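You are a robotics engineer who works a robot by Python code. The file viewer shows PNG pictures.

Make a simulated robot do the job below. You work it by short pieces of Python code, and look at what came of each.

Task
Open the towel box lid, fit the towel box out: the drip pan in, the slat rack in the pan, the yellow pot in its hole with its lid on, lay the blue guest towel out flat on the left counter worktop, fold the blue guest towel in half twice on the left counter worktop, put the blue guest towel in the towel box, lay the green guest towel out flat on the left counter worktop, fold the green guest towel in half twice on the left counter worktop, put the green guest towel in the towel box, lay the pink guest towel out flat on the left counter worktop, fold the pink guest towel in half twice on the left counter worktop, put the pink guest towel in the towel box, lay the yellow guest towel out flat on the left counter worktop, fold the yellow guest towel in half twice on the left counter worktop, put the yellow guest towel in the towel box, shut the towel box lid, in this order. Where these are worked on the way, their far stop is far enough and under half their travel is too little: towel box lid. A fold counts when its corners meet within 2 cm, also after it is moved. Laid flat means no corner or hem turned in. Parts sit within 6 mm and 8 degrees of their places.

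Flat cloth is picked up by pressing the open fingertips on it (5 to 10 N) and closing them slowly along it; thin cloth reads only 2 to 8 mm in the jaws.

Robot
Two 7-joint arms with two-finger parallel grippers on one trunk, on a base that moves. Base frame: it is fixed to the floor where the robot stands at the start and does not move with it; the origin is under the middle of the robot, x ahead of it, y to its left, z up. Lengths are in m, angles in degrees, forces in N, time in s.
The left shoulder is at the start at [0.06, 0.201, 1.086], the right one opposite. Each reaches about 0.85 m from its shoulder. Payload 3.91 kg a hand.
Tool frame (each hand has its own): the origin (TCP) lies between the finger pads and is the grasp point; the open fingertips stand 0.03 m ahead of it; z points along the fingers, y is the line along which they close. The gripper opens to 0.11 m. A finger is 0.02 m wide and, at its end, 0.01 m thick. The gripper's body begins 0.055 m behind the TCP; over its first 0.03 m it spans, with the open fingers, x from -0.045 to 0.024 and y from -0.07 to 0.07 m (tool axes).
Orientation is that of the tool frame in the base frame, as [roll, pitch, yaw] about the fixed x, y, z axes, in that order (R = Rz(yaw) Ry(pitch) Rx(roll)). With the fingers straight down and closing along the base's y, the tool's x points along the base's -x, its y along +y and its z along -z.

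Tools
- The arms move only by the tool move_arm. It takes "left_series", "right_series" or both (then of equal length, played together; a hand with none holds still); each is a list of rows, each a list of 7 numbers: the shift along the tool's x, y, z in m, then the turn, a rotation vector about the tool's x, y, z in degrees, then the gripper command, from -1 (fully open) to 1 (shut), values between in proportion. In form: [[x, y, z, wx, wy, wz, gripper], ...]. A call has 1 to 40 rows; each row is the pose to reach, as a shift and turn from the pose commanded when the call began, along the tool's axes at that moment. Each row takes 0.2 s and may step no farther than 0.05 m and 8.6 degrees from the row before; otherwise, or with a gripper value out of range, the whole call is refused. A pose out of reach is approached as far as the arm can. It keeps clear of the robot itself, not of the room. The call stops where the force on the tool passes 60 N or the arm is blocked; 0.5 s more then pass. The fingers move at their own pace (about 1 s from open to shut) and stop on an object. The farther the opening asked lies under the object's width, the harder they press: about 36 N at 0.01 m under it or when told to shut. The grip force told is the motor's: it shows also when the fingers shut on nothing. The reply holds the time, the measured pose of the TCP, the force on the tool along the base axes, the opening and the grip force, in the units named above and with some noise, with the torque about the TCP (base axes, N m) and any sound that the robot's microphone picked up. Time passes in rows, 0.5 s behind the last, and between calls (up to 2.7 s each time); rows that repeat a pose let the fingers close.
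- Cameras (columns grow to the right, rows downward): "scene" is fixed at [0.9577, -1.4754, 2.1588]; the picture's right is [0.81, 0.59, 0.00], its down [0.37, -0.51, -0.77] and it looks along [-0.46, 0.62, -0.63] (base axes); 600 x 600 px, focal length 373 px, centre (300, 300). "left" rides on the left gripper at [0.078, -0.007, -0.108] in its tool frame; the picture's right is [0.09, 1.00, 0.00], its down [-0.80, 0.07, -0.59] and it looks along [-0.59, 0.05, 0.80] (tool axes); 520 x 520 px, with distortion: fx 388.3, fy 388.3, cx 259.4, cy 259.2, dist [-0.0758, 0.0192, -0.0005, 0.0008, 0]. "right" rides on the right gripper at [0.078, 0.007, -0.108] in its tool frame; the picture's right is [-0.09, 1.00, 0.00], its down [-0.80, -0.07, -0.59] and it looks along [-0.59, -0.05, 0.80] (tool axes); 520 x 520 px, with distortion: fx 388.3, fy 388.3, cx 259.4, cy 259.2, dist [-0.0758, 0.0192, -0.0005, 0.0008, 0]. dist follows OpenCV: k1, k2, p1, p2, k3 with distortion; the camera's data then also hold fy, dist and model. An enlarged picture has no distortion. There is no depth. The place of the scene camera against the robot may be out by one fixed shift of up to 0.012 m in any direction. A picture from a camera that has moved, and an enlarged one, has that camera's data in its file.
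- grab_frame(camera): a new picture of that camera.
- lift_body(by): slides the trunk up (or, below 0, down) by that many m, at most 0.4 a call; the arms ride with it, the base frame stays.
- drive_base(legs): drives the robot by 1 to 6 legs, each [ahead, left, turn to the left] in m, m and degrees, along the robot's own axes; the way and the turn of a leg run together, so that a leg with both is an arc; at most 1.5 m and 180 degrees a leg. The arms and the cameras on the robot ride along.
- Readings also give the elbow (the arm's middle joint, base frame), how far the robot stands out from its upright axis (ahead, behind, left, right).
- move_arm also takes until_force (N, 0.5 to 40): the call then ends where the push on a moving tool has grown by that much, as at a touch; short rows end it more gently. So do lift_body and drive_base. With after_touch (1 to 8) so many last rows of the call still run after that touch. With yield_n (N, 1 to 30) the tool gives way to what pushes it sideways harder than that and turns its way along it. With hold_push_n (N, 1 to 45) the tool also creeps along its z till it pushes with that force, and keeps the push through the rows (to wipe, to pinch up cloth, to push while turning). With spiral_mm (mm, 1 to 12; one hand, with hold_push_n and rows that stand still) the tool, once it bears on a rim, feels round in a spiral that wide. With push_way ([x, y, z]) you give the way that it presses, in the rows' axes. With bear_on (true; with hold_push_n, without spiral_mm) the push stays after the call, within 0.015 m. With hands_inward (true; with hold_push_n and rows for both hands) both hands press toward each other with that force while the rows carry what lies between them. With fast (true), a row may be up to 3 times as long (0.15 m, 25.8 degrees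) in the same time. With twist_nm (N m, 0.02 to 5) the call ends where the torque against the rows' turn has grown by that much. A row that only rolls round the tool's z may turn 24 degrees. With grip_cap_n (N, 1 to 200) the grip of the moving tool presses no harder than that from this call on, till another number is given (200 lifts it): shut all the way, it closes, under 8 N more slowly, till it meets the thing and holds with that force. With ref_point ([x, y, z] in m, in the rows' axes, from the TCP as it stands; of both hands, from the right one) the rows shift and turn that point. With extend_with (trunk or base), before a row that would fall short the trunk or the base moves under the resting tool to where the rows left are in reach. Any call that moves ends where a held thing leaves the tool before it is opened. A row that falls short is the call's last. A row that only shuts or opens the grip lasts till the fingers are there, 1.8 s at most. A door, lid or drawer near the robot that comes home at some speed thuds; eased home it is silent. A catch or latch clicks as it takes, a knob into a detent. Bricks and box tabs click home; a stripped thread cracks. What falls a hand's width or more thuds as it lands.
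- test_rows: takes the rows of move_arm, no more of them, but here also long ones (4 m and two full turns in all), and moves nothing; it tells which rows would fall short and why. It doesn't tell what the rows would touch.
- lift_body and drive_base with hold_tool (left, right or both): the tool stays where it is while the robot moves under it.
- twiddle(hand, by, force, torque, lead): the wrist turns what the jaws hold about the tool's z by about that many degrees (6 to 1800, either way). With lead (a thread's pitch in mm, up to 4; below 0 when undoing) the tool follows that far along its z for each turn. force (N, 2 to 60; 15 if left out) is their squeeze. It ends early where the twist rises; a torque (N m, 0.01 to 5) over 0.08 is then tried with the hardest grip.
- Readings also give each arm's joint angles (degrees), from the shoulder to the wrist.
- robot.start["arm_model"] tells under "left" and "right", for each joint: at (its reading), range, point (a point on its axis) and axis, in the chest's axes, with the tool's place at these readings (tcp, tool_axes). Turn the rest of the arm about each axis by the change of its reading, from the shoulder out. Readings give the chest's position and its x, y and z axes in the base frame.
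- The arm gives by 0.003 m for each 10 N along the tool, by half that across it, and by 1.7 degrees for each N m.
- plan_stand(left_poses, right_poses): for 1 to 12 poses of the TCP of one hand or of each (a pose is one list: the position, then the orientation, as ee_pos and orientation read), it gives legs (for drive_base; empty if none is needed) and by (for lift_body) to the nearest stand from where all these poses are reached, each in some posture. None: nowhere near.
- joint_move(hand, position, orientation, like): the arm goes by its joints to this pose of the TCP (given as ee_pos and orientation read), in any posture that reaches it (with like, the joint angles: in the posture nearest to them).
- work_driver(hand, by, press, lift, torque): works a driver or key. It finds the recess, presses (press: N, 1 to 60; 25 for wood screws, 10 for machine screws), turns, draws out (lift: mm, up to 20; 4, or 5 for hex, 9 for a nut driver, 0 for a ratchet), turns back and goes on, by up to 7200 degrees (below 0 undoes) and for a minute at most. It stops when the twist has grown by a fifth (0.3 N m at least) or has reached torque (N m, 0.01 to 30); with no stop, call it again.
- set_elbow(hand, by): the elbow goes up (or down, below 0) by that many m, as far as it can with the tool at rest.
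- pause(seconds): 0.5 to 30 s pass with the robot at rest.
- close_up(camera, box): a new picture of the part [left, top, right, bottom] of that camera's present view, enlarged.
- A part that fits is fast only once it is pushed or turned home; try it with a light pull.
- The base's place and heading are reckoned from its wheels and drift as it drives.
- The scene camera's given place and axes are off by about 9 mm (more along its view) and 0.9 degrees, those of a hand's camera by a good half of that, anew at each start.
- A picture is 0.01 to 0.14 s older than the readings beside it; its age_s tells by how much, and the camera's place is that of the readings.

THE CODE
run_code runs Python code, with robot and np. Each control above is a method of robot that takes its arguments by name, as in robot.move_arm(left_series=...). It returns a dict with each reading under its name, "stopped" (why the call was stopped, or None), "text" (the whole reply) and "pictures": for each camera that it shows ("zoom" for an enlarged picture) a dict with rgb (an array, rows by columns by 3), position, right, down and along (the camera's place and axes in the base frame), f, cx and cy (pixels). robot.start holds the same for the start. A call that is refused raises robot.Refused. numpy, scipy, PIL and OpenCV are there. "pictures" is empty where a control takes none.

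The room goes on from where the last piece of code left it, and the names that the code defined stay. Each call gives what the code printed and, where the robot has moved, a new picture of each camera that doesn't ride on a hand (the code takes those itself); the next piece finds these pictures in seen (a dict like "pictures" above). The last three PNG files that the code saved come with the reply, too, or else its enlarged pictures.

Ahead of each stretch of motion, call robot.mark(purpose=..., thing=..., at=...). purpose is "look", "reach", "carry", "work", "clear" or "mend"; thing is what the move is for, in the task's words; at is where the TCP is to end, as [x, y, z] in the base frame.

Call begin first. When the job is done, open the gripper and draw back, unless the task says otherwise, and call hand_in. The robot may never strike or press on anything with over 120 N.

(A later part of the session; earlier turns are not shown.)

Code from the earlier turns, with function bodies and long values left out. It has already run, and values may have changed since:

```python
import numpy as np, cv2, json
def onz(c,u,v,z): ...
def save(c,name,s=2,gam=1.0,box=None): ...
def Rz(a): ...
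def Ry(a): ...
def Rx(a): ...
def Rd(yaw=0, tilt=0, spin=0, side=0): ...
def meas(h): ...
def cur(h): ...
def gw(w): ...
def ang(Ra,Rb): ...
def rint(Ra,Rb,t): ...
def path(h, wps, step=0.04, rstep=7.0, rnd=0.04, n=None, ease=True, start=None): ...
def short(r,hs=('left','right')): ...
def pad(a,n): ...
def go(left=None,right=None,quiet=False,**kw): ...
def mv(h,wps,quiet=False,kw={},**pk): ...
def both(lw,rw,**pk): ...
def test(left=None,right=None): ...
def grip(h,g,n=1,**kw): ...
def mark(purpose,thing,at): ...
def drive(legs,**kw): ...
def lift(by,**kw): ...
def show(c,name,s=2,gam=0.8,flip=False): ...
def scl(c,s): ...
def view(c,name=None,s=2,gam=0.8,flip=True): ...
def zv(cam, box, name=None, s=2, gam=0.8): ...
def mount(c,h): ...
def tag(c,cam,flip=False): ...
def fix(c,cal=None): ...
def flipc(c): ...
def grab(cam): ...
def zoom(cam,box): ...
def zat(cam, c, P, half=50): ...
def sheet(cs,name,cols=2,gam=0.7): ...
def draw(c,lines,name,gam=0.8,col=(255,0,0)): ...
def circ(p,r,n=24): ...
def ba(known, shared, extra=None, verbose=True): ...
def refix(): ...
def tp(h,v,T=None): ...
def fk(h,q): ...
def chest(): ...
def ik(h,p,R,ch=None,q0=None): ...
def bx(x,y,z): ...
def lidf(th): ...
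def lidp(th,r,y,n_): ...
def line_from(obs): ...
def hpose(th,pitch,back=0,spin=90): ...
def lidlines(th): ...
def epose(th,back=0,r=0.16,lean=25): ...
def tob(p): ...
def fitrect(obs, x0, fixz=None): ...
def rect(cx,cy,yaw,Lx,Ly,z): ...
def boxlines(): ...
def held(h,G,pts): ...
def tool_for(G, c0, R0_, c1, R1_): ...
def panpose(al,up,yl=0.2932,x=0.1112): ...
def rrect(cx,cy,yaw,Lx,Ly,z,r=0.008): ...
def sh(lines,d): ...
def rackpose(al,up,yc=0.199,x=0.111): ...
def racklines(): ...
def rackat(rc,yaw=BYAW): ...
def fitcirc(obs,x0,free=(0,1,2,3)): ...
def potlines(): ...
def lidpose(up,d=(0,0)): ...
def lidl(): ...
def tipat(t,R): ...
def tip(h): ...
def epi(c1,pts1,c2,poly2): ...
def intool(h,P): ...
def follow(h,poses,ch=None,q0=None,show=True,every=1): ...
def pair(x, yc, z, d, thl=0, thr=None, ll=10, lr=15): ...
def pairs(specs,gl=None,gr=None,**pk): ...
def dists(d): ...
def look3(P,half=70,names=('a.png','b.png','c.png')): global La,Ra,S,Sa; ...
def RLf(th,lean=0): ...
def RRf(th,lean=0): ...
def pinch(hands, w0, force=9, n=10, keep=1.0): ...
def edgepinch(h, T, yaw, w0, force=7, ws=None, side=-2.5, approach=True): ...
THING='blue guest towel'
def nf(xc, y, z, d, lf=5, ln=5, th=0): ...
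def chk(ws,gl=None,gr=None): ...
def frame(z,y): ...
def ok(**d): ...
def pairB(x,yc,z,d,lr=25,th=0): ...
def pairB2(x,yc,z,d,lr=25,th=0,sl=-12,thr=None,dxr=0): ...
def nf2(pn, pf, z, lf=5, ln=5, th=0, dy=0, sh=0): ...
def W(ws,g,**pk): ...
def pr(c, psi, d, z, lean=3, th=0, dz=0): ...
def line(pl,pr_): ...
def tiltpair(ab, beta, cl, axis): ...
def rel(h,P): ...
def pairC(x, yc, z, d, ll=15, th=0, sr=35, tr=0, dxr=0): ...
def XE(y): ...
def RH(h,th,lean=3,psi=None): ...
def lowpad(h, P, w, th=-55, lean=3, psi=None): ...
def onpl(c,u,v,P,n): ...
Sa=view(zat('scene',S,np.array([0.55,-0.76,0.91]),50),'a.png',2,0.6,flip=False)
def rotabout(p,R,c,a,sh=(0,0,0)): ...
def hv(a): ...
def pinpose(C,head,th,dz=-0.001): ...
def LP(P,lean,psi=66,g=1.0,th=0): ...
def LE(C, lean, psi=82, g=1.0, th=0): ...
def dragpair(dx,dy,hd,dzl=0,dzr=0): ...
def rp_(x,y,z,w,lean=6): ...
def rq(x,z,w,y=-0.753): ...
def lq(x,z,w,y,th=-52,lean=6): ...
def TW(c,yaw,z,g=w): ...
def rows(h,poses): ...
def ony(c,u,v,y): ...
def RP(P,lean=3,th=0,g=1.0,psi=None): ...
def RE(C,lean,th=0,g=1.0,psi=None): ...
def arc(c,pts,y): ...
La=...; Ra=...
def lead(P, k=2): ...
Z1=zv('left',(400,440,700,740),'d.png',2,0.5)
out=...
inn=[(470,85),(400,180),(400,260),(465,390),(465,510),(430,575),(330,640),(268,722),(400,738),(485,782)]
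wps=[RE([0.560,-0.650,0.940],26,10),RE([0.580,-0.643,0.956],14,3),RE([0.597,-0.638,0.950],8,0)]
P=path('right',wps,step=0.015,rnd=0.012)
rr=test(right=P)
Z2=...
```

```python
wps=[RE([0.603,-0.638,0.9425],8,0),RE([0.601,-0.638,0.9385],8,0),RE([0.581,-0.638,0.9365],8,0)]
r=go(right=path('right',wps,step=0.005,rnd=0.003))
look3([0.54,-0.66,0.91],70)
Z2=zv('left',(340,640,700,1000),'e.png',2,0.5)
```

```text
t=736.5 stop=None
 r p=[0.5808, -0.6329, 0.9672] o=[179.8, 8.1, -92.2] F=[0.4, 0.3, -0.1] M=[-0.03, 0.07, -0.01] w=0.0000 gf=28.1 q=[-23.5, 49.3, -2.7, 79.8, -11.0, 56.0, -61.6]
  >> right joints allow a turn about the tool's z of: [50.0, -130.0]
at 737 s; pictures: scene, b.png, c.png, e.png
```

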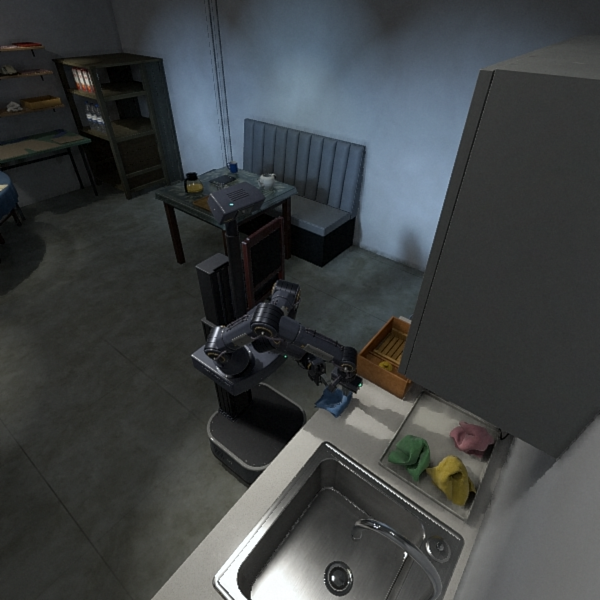

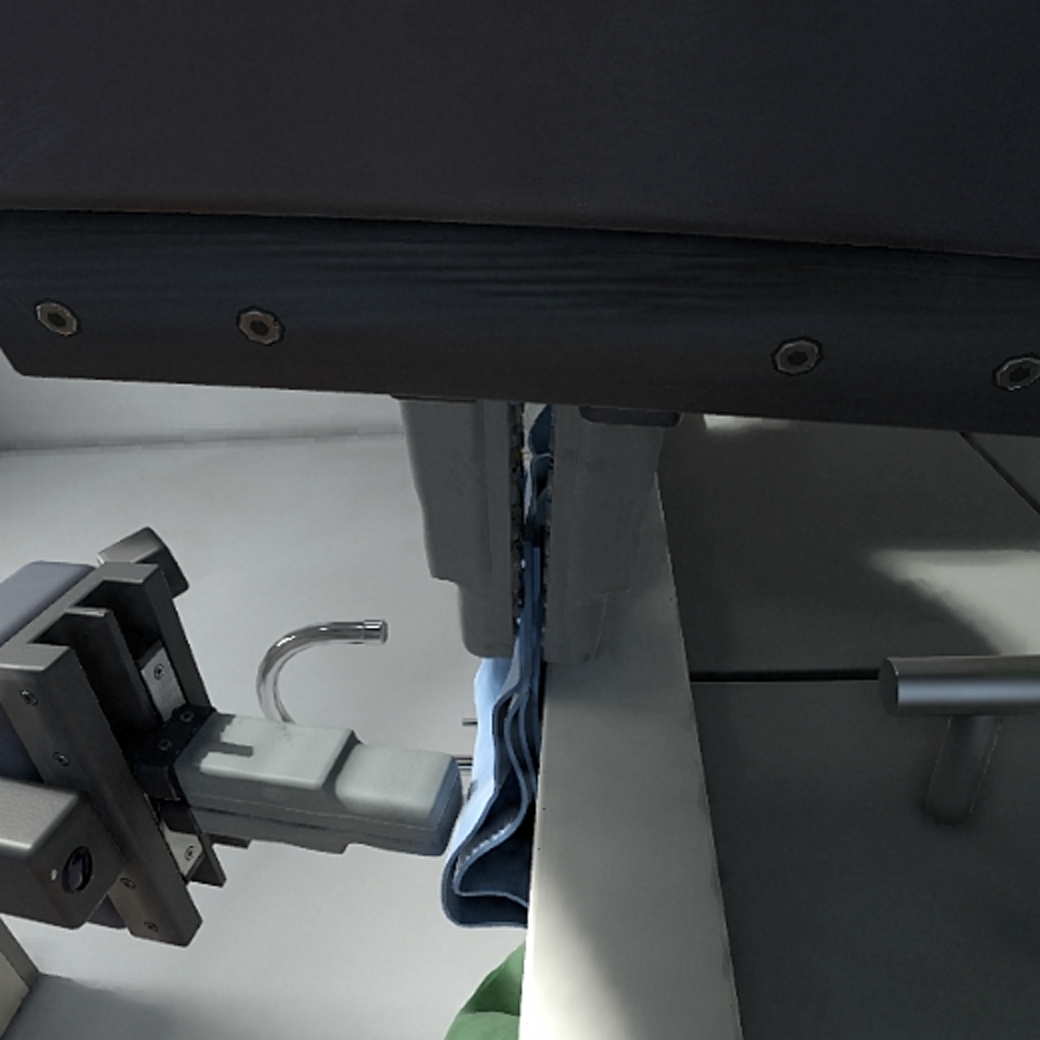

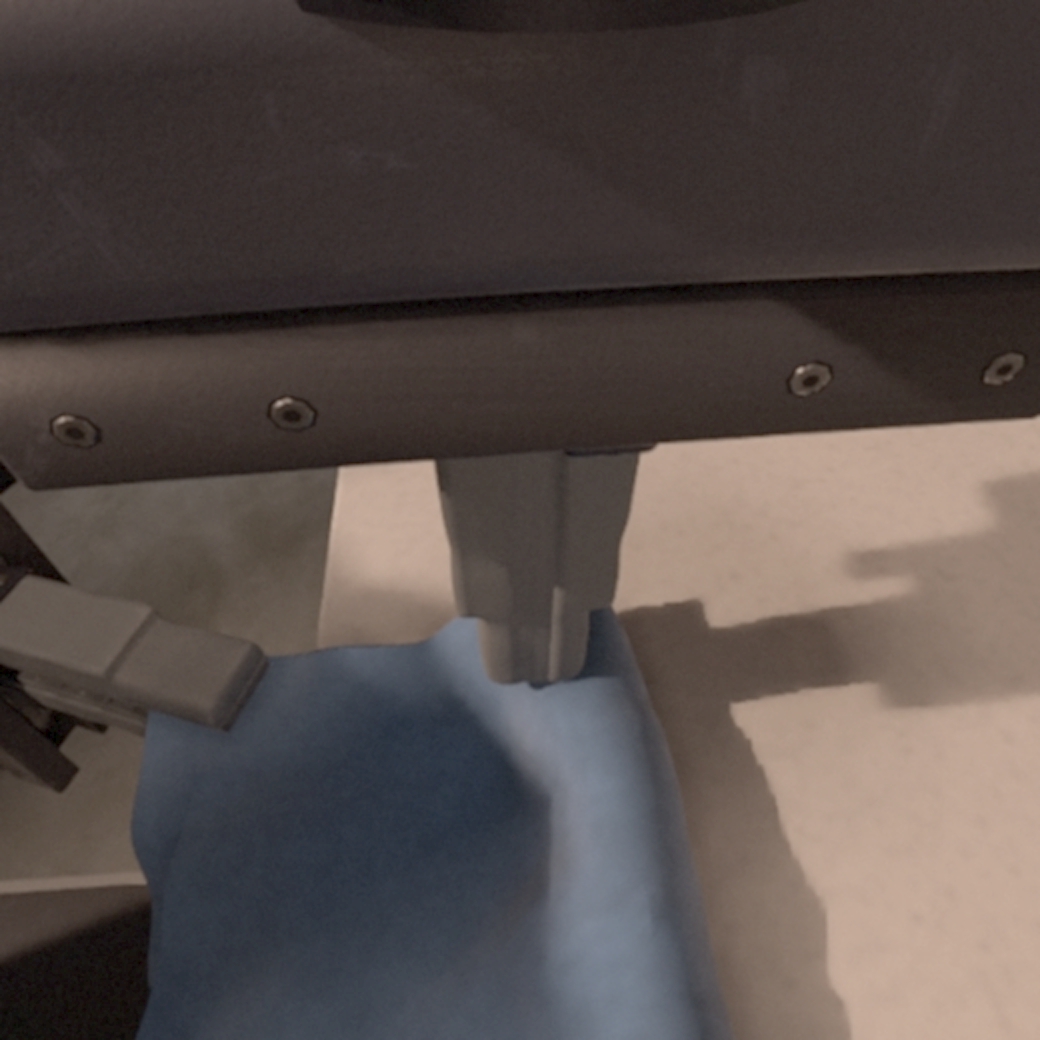

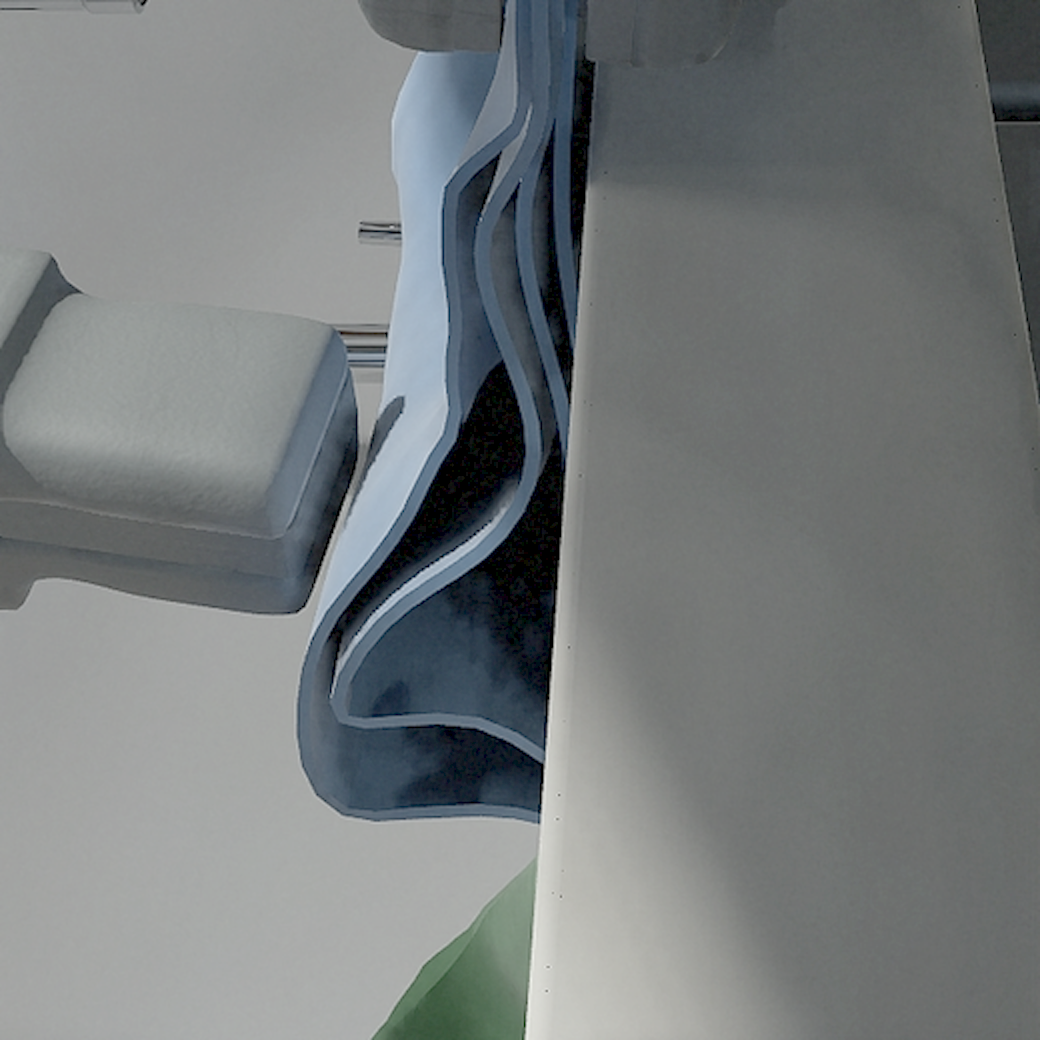

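```python
wps=[RE([0.578,-0.638,0.926],6,0),RE([0.584,-0.638,0.9185],4,0),RE([0.600,-0.638,0.9175],4,0)]
r=go(right=path('right',wps,step=0.005,rnd=0.003))
look3([0.54,-0.66,0.91],70)
Z2=zv('left',(380,660,720,1000),'e.png',2,0.5)
```

```text
t=739.1 stop=None
 r p=[0.6, -0.6303, 0.9484] o=[179.8, 4.2, -92.2] F=[-1.2, 0.3, 1.4] M=[-0.02, 0.08, 0.0] w=0.0000 gf=28.0 q=[-14.4, 55.4, 13.5, 73.8, -29.5, 61.7, -50.5]
  >> right joints allow a turn about the tool's z of: [0.0, -140.0]
at 739 s; pictures: scene, b.png, c.png, e.png
```

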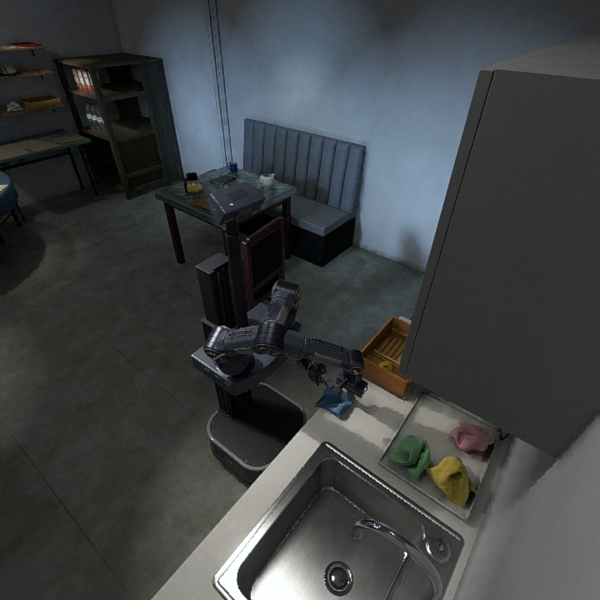

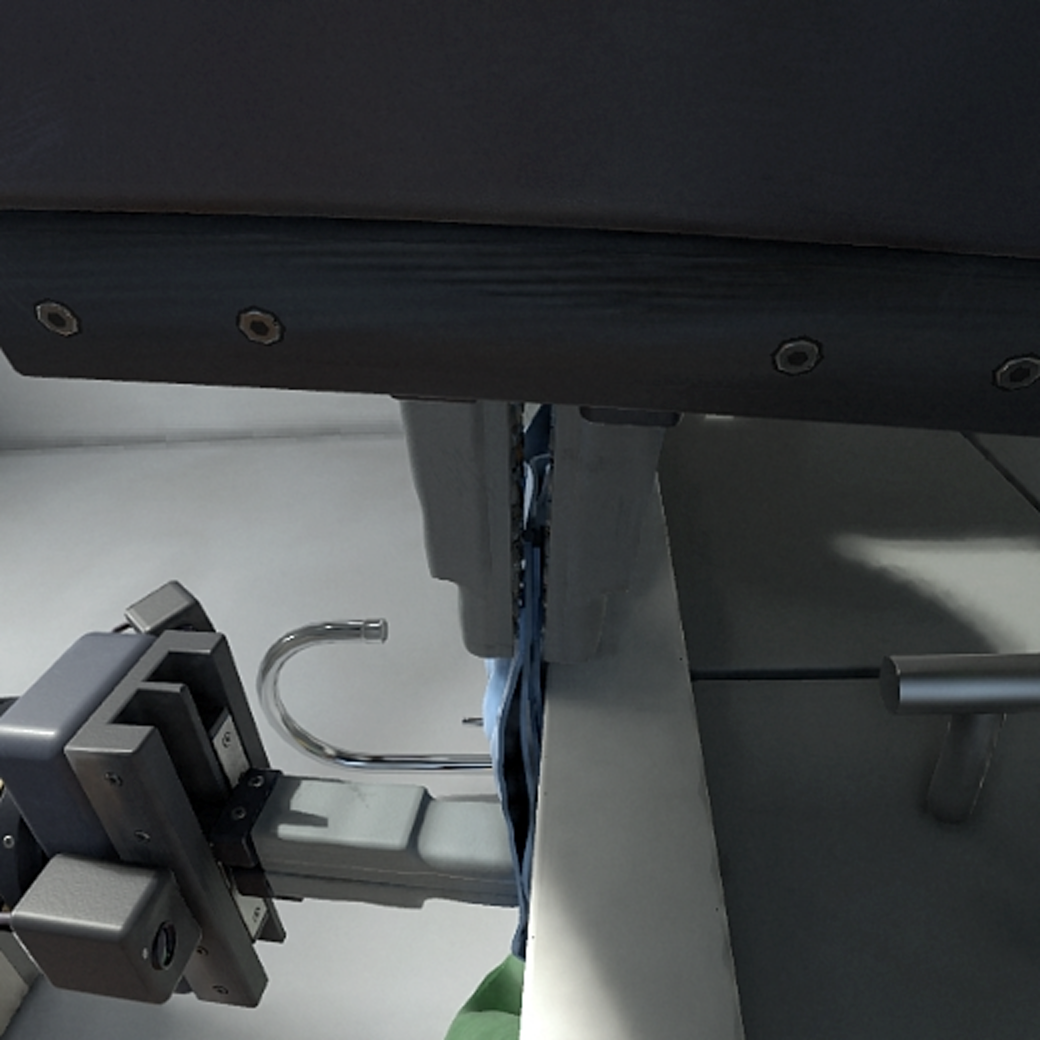

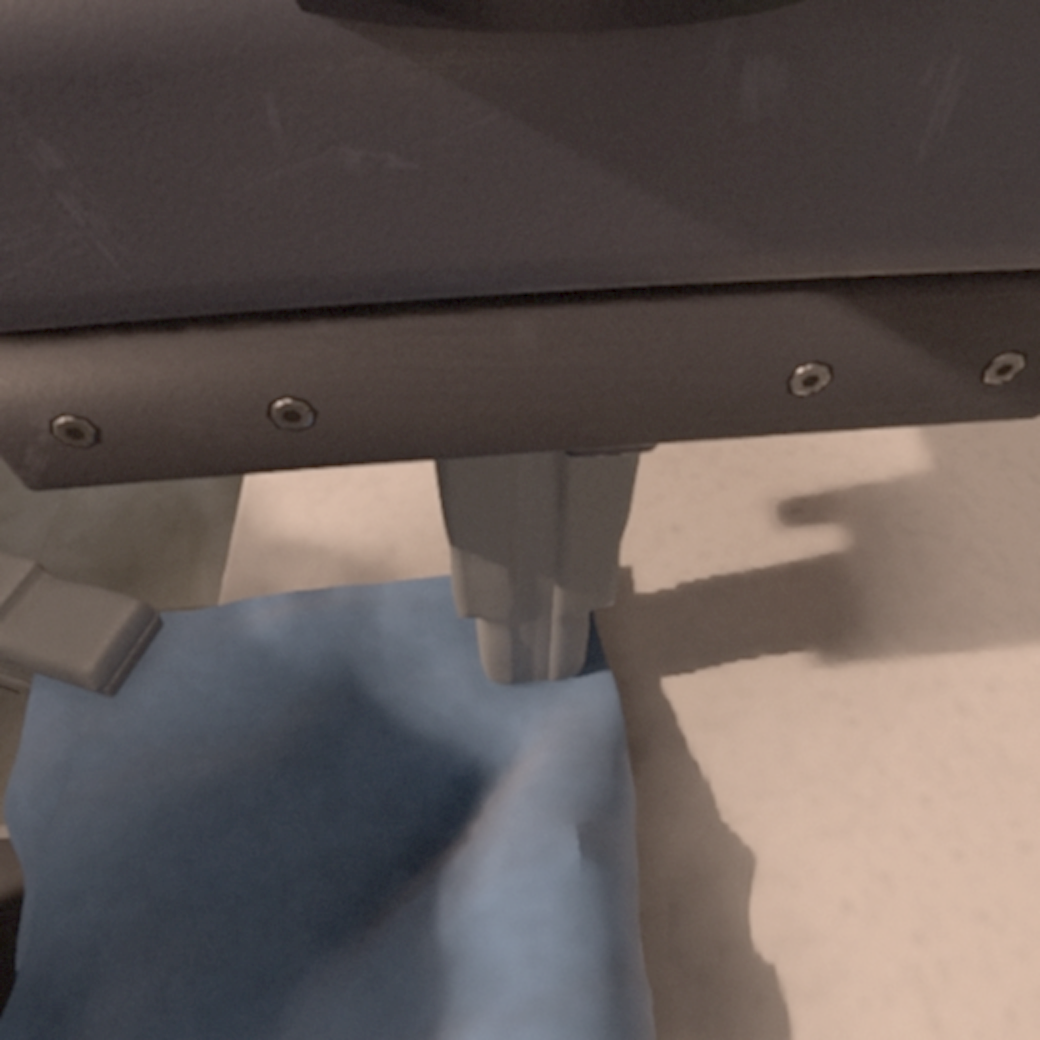

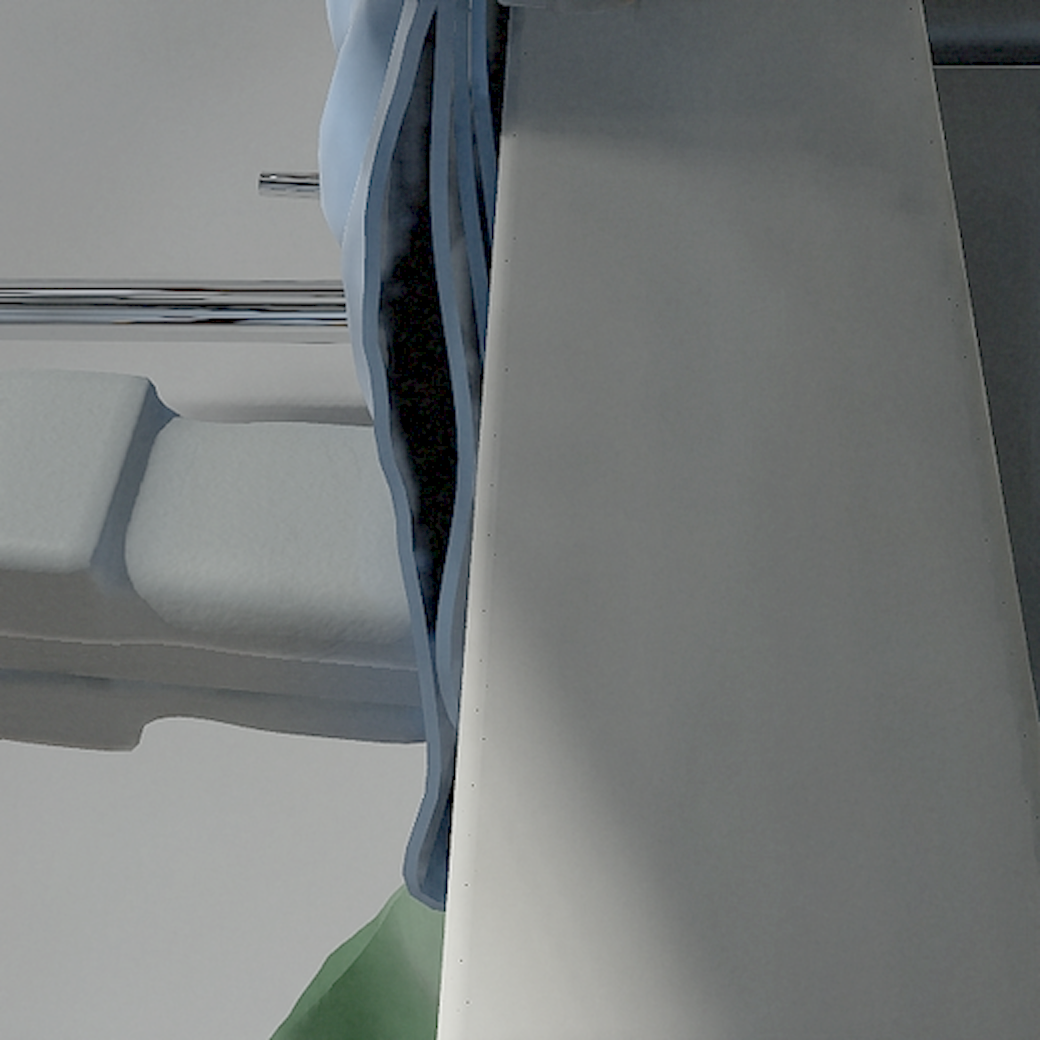

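```python
for yy in(-0.604,-0.608,-0.612): print(yy,[ony(Z2,u,v,yy)[[0,2]] for u,v in((452,725),(430,905),(432,630),(370,250))])
print(onz(Ra,450,577,0.918),onz(Ra,300,592,0.92),onz(Ra,633,568,0.912),onz(Ra,610,670,0.918),onz(Ra,650,1000,0.925))
Z1=zv('left',(400,440,700,740),'d.png',2,0.5)
save(Sa,'a.png',1,0.6)
Z3=zv('right',(380,480,720,820),'c.png',2,0.6)
```

```text
-0.604 [array([0.5826, 0.9163]), array([0.605 , 0.9195]), array([0.5719, 0.9172]), array([0.5343, 0.9189])]
-0.608 [array([0.5881, 0.917 ]), array([0.6112, 0.9203]), array([0.577 , 0.9178]), array([0.5381, 0.9196])]
-0.612 [array([0.5935, 0.9176]), array([0.6175, 0.921 ]), array([0.5821, 0.9185]), array([0.5418, 0.9203])]
[ 0.5851 -0.6086  0.918 ] [ 0.5523 -0.6096  0.92  ] [ 0.6276 -0.6075  0.912 ] [ 0.6156 -0.6366  0.918 ] [ 0.6091 -0.6965  0.925 ]
at 739 s; pictures: d.png, a.png, c.png
```

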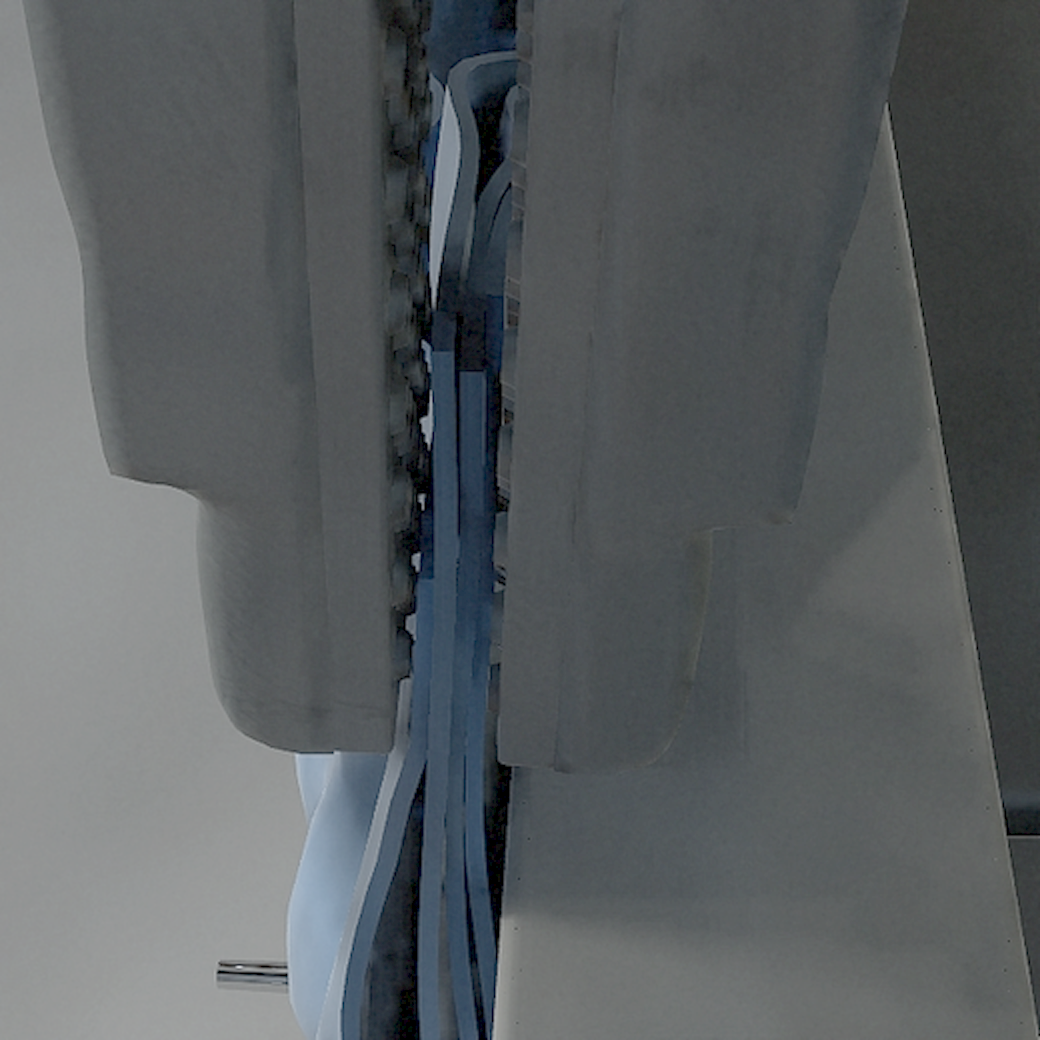

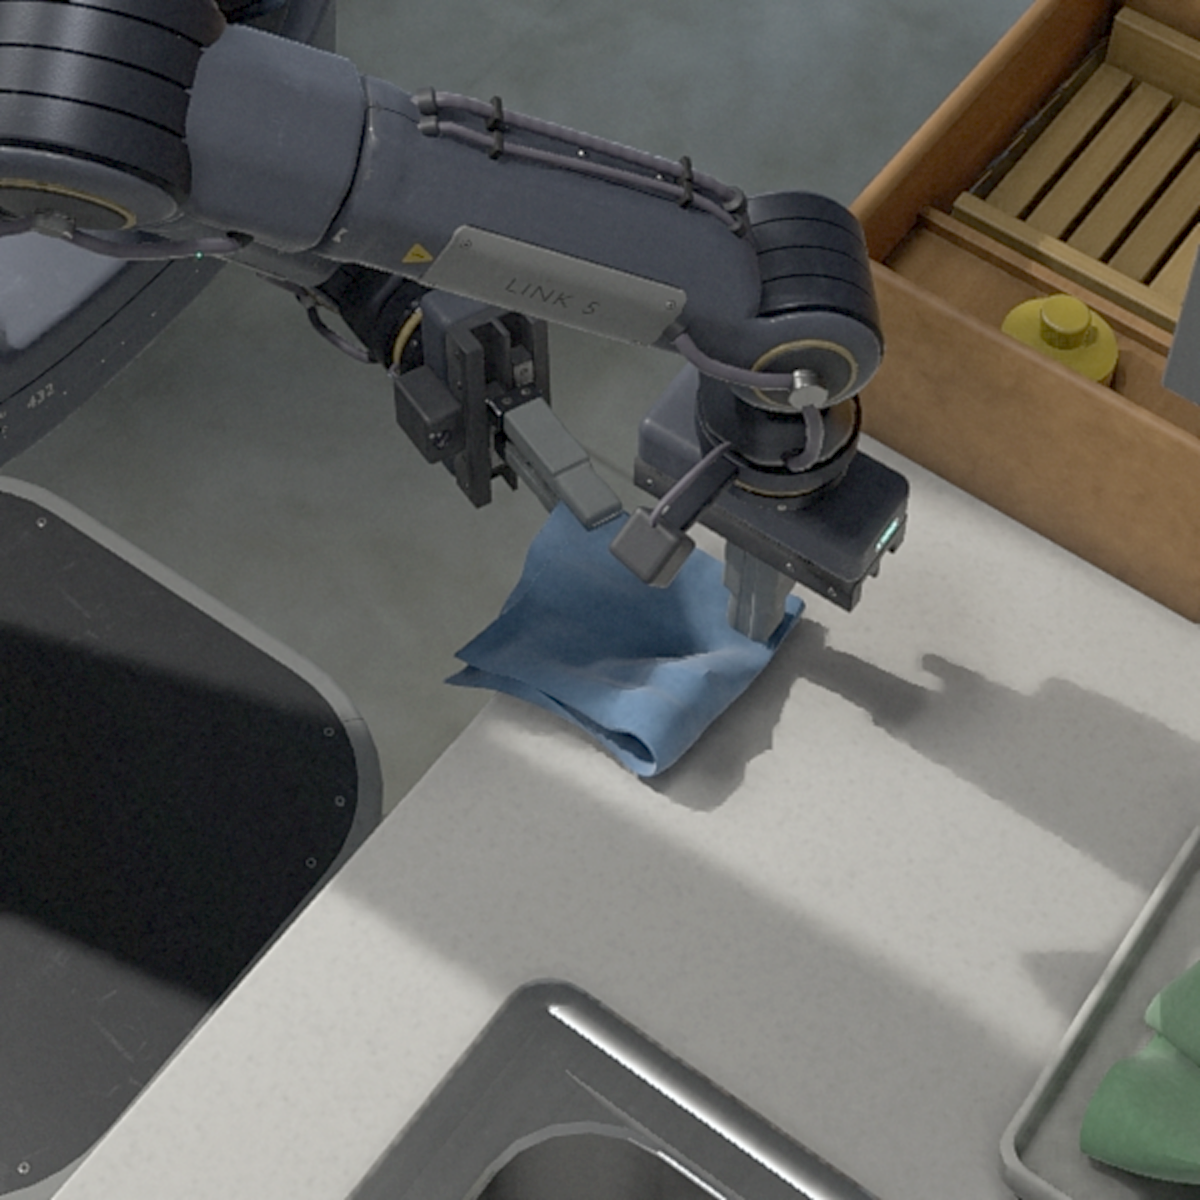

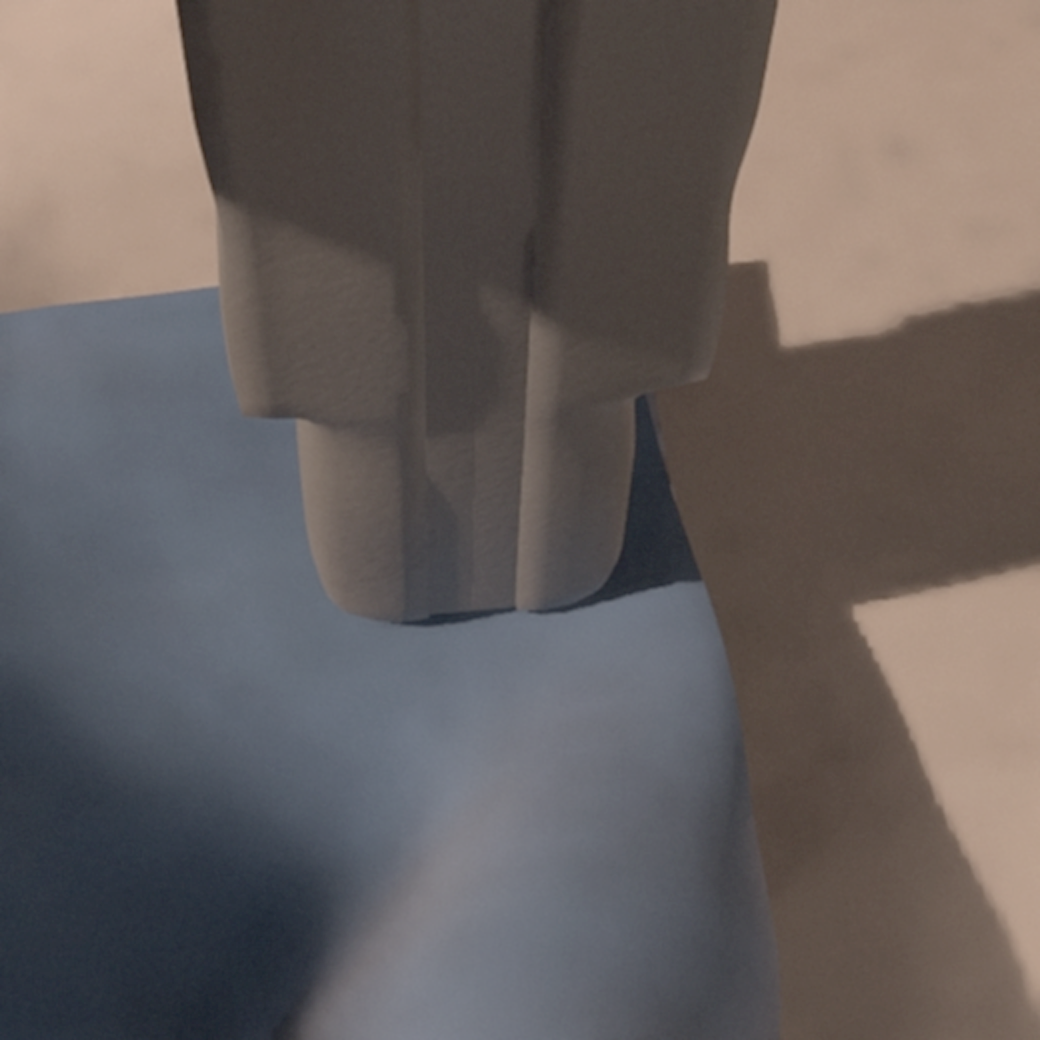

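```python
wps=[RE([0.5995,-0.638,0.9188],4,0),RE([0.587,-0.638,0.9188],4,0)]
r=go(right=path('right',wps,step=0.004,rnd=0.001))
look3([0.54,-0.66,0.91],70)
Z2=zv('left',(380,640,720,980),'e.png',2,0.5)
save(Sa,'a.png',1,0.6)
```

```text
t=740.7 stop=None
 r p=[0.5868, -0.6302, 0.9495] o=[179.9, 4.2, -92.2] F=[0.8, 0.3, -0.6] M=[-0.04, 0.1, -0.01] w=0.0000 gf=28.9 q=[-14.7, 53.6, 13.4, 77.4, -29.6, 60.0, -49.1]
  >> right joints allow a turn about the tool's z of: [30.0, -140.0]
at 741 s; pictures: scene, c.png, e.png, a.png
```

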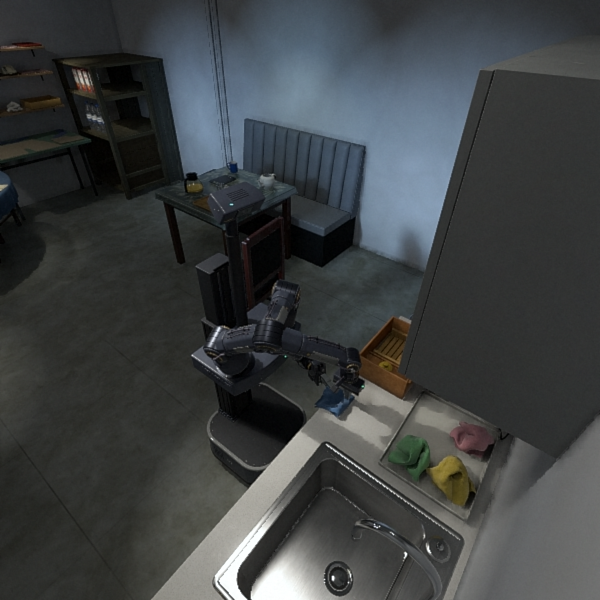

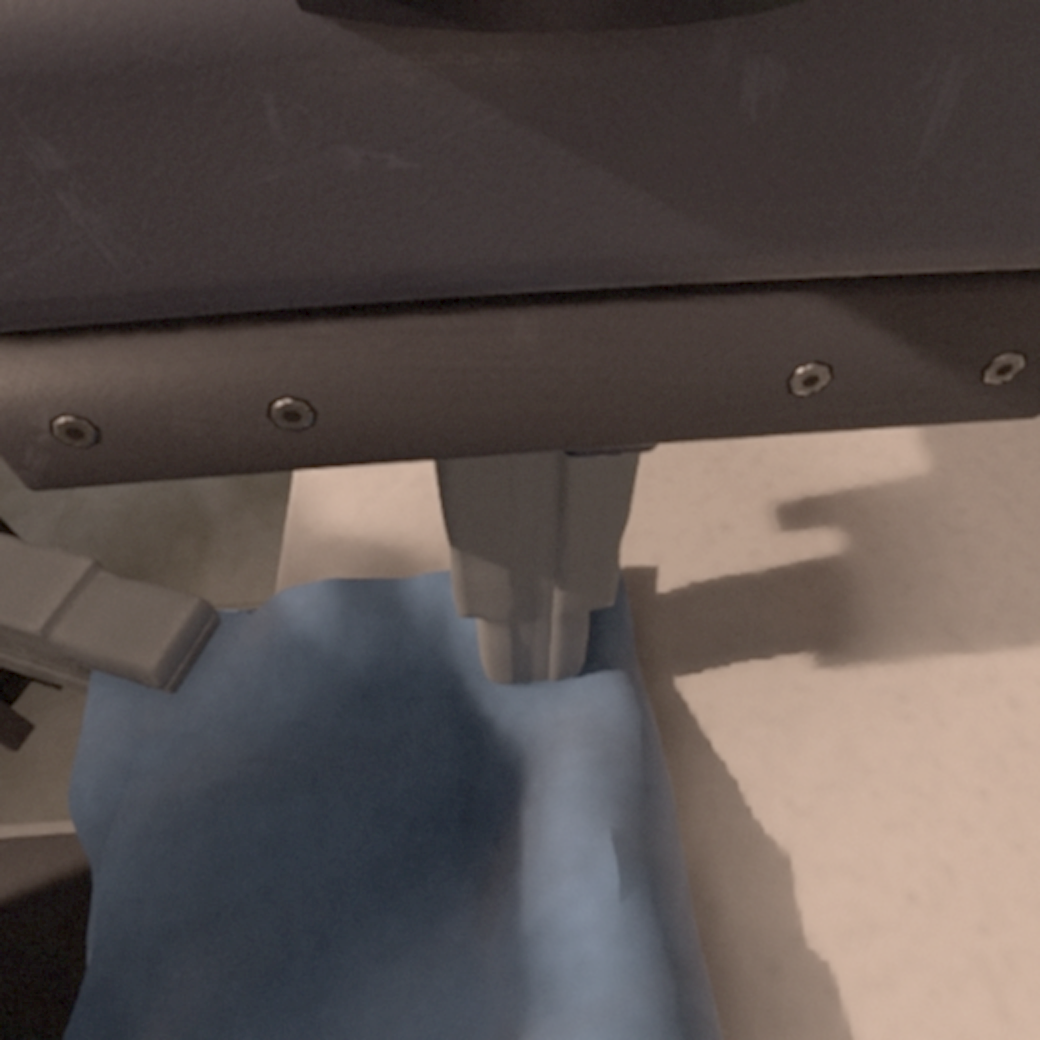

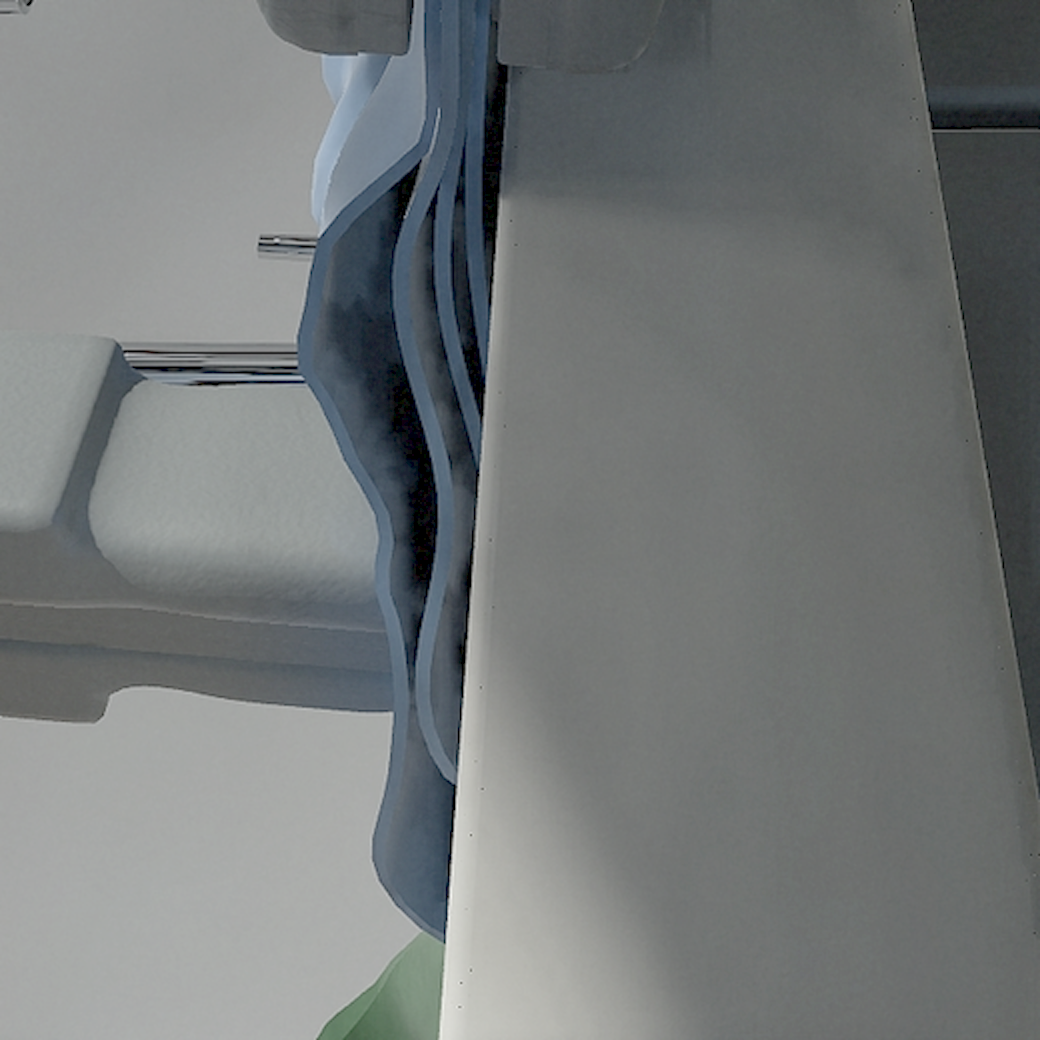

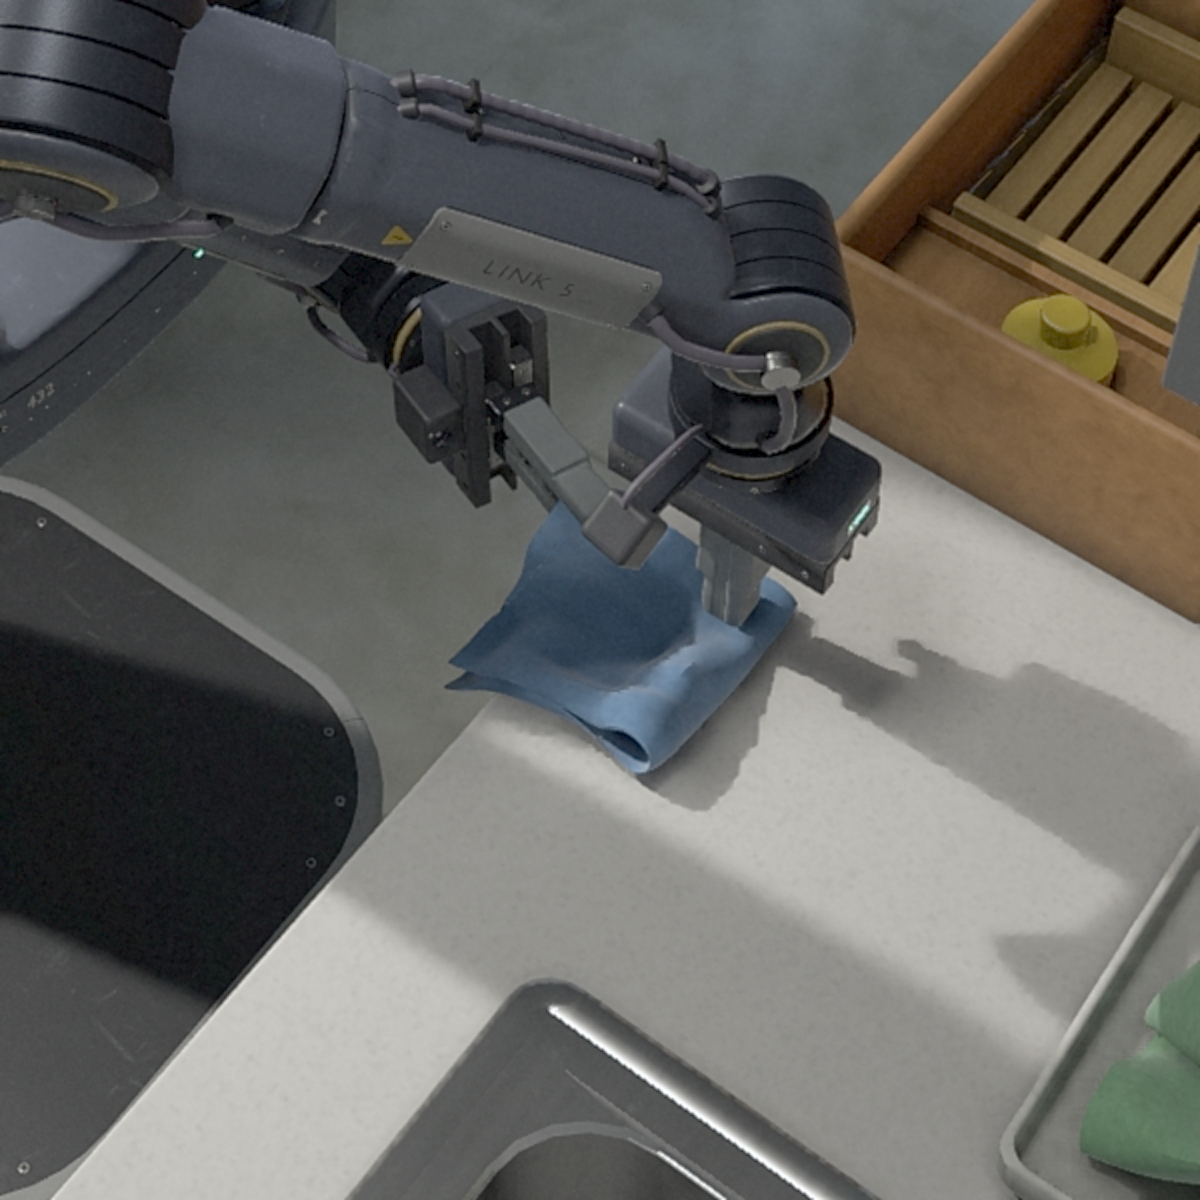

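```python
def alen(c,pts,yy):
    Q=np.array([ony(c,u,v,yy)[[0,2]] for u,v in pts]); return np.linalg.norm(np.diff(Q,axis=0),axis=1).sum(),np.linalg.norm(Q[-1]-Q[0]),Q[0],Q[-1]
print(alen(Z2,[(432,60),(425,145),(325,235),(305,365),(350,450),(385,520),(382,585),(402,690)],-0.610))
print(alen(Z2,[(450,60),(448,145),(403,260),(412,360),(445,480),(435,600),(422,690)],-0.610))
wps=[RE([0.5865,-0.638,0.9172],4,0),RE([0.580,-0.638,0.9168],4,0)]
r=go(right=path('right',wps,step=0.003,rnd=0.001))
Z2=zv('left',(380,640,720,980),'e.png',2,0.5)
```

```text
(np.float64(0.06539445208494322), np.float64(0.06166552494005165), array([0.5174, 0.914 ]), array([0.5788, 0.9204]))
(np.float64(0.062320580757009754), np.float64(0.0615617235394425), array([0.5174, 0.9128]), array([0.5787, 0.9188]))
t=741.9 stop=None
 r p=[0.5802, -0.6306, 0.947] o=[179.9, 4.2, -92.2] F=[0.7, 0.5, -0.2] M=[-0.08, 0.1, 0.01] w=0.0000 gf=27.7 q=[-14.7, 53.0, 13.3, 79.3, -29.8, 58.9, -48.4]
  >> right joints allow a turn about the tool's z of: [50.0, -140.0]
at 742 s; pictures: scene, e.png
```

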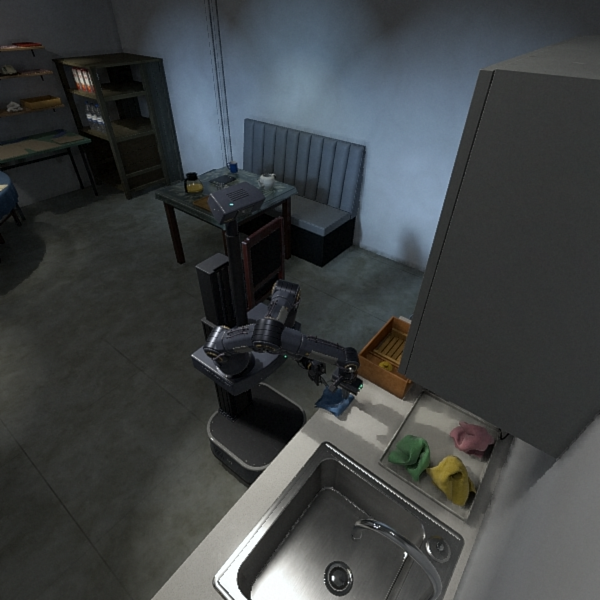

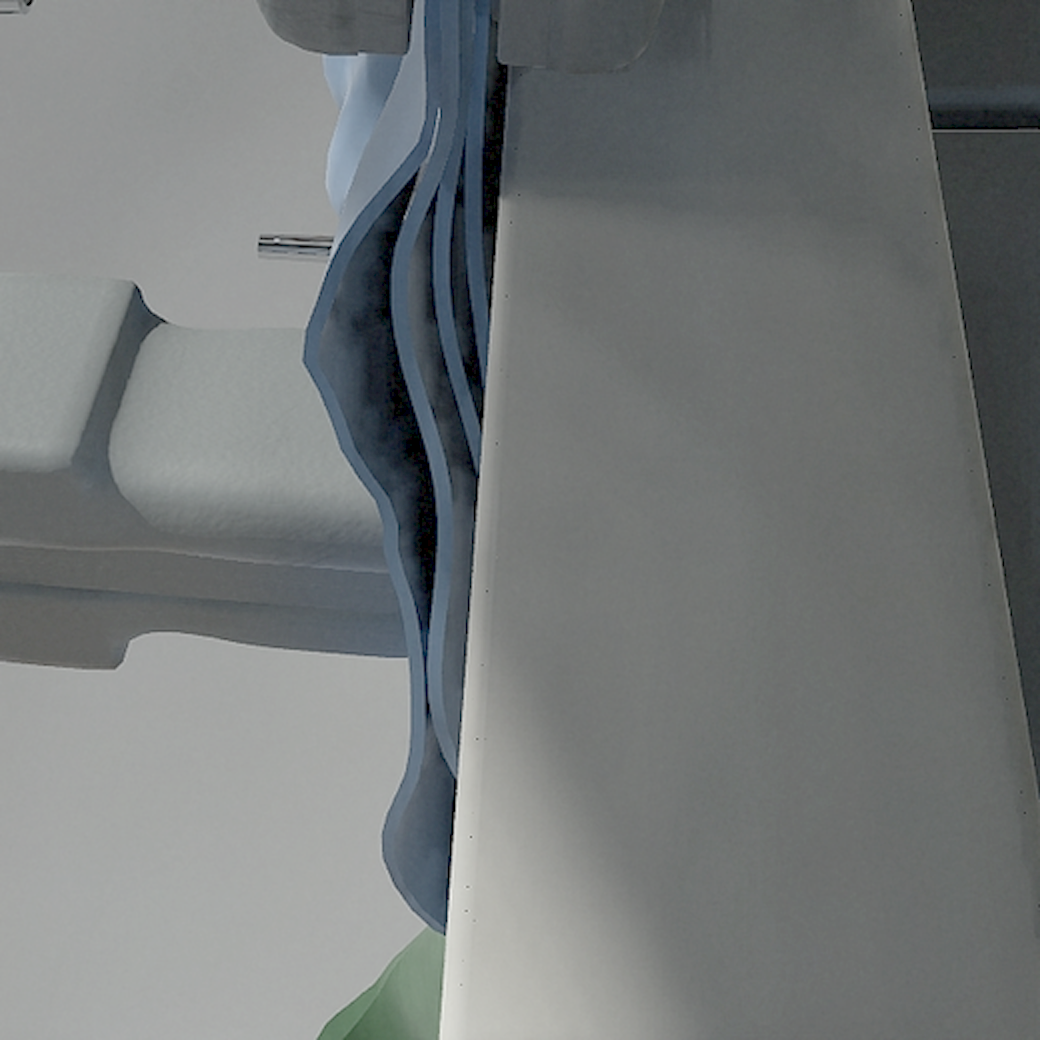

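```python
wps=[RE([0.580,-0.638,0.9150],3,0),RE([0.574,-0.638,0.9150],3,0)]
r=go(right=path('right',wps,step=0.002,rnd=0.0005))
Z2=zv('left',(380,640,720,980),'e.png',2,0.5)
```

```text
t=743.3 stop=None
 r p=[0.5739, -0.6297, 0.945] o=[179.7, 3.1, -92.2] F=[1.0, 0.4, 0.5] M=[-0.05, 0.09, -0.01] w=0.0000 gf=27.9 q=[-15.6, 52.8, 12.8, 80.3, -30.2, 58.9, -47.3]
  >> right joints allow a turn about the tool's z of: [50.0, -140.0]
at 743 s; pictures: scene, e.png
```

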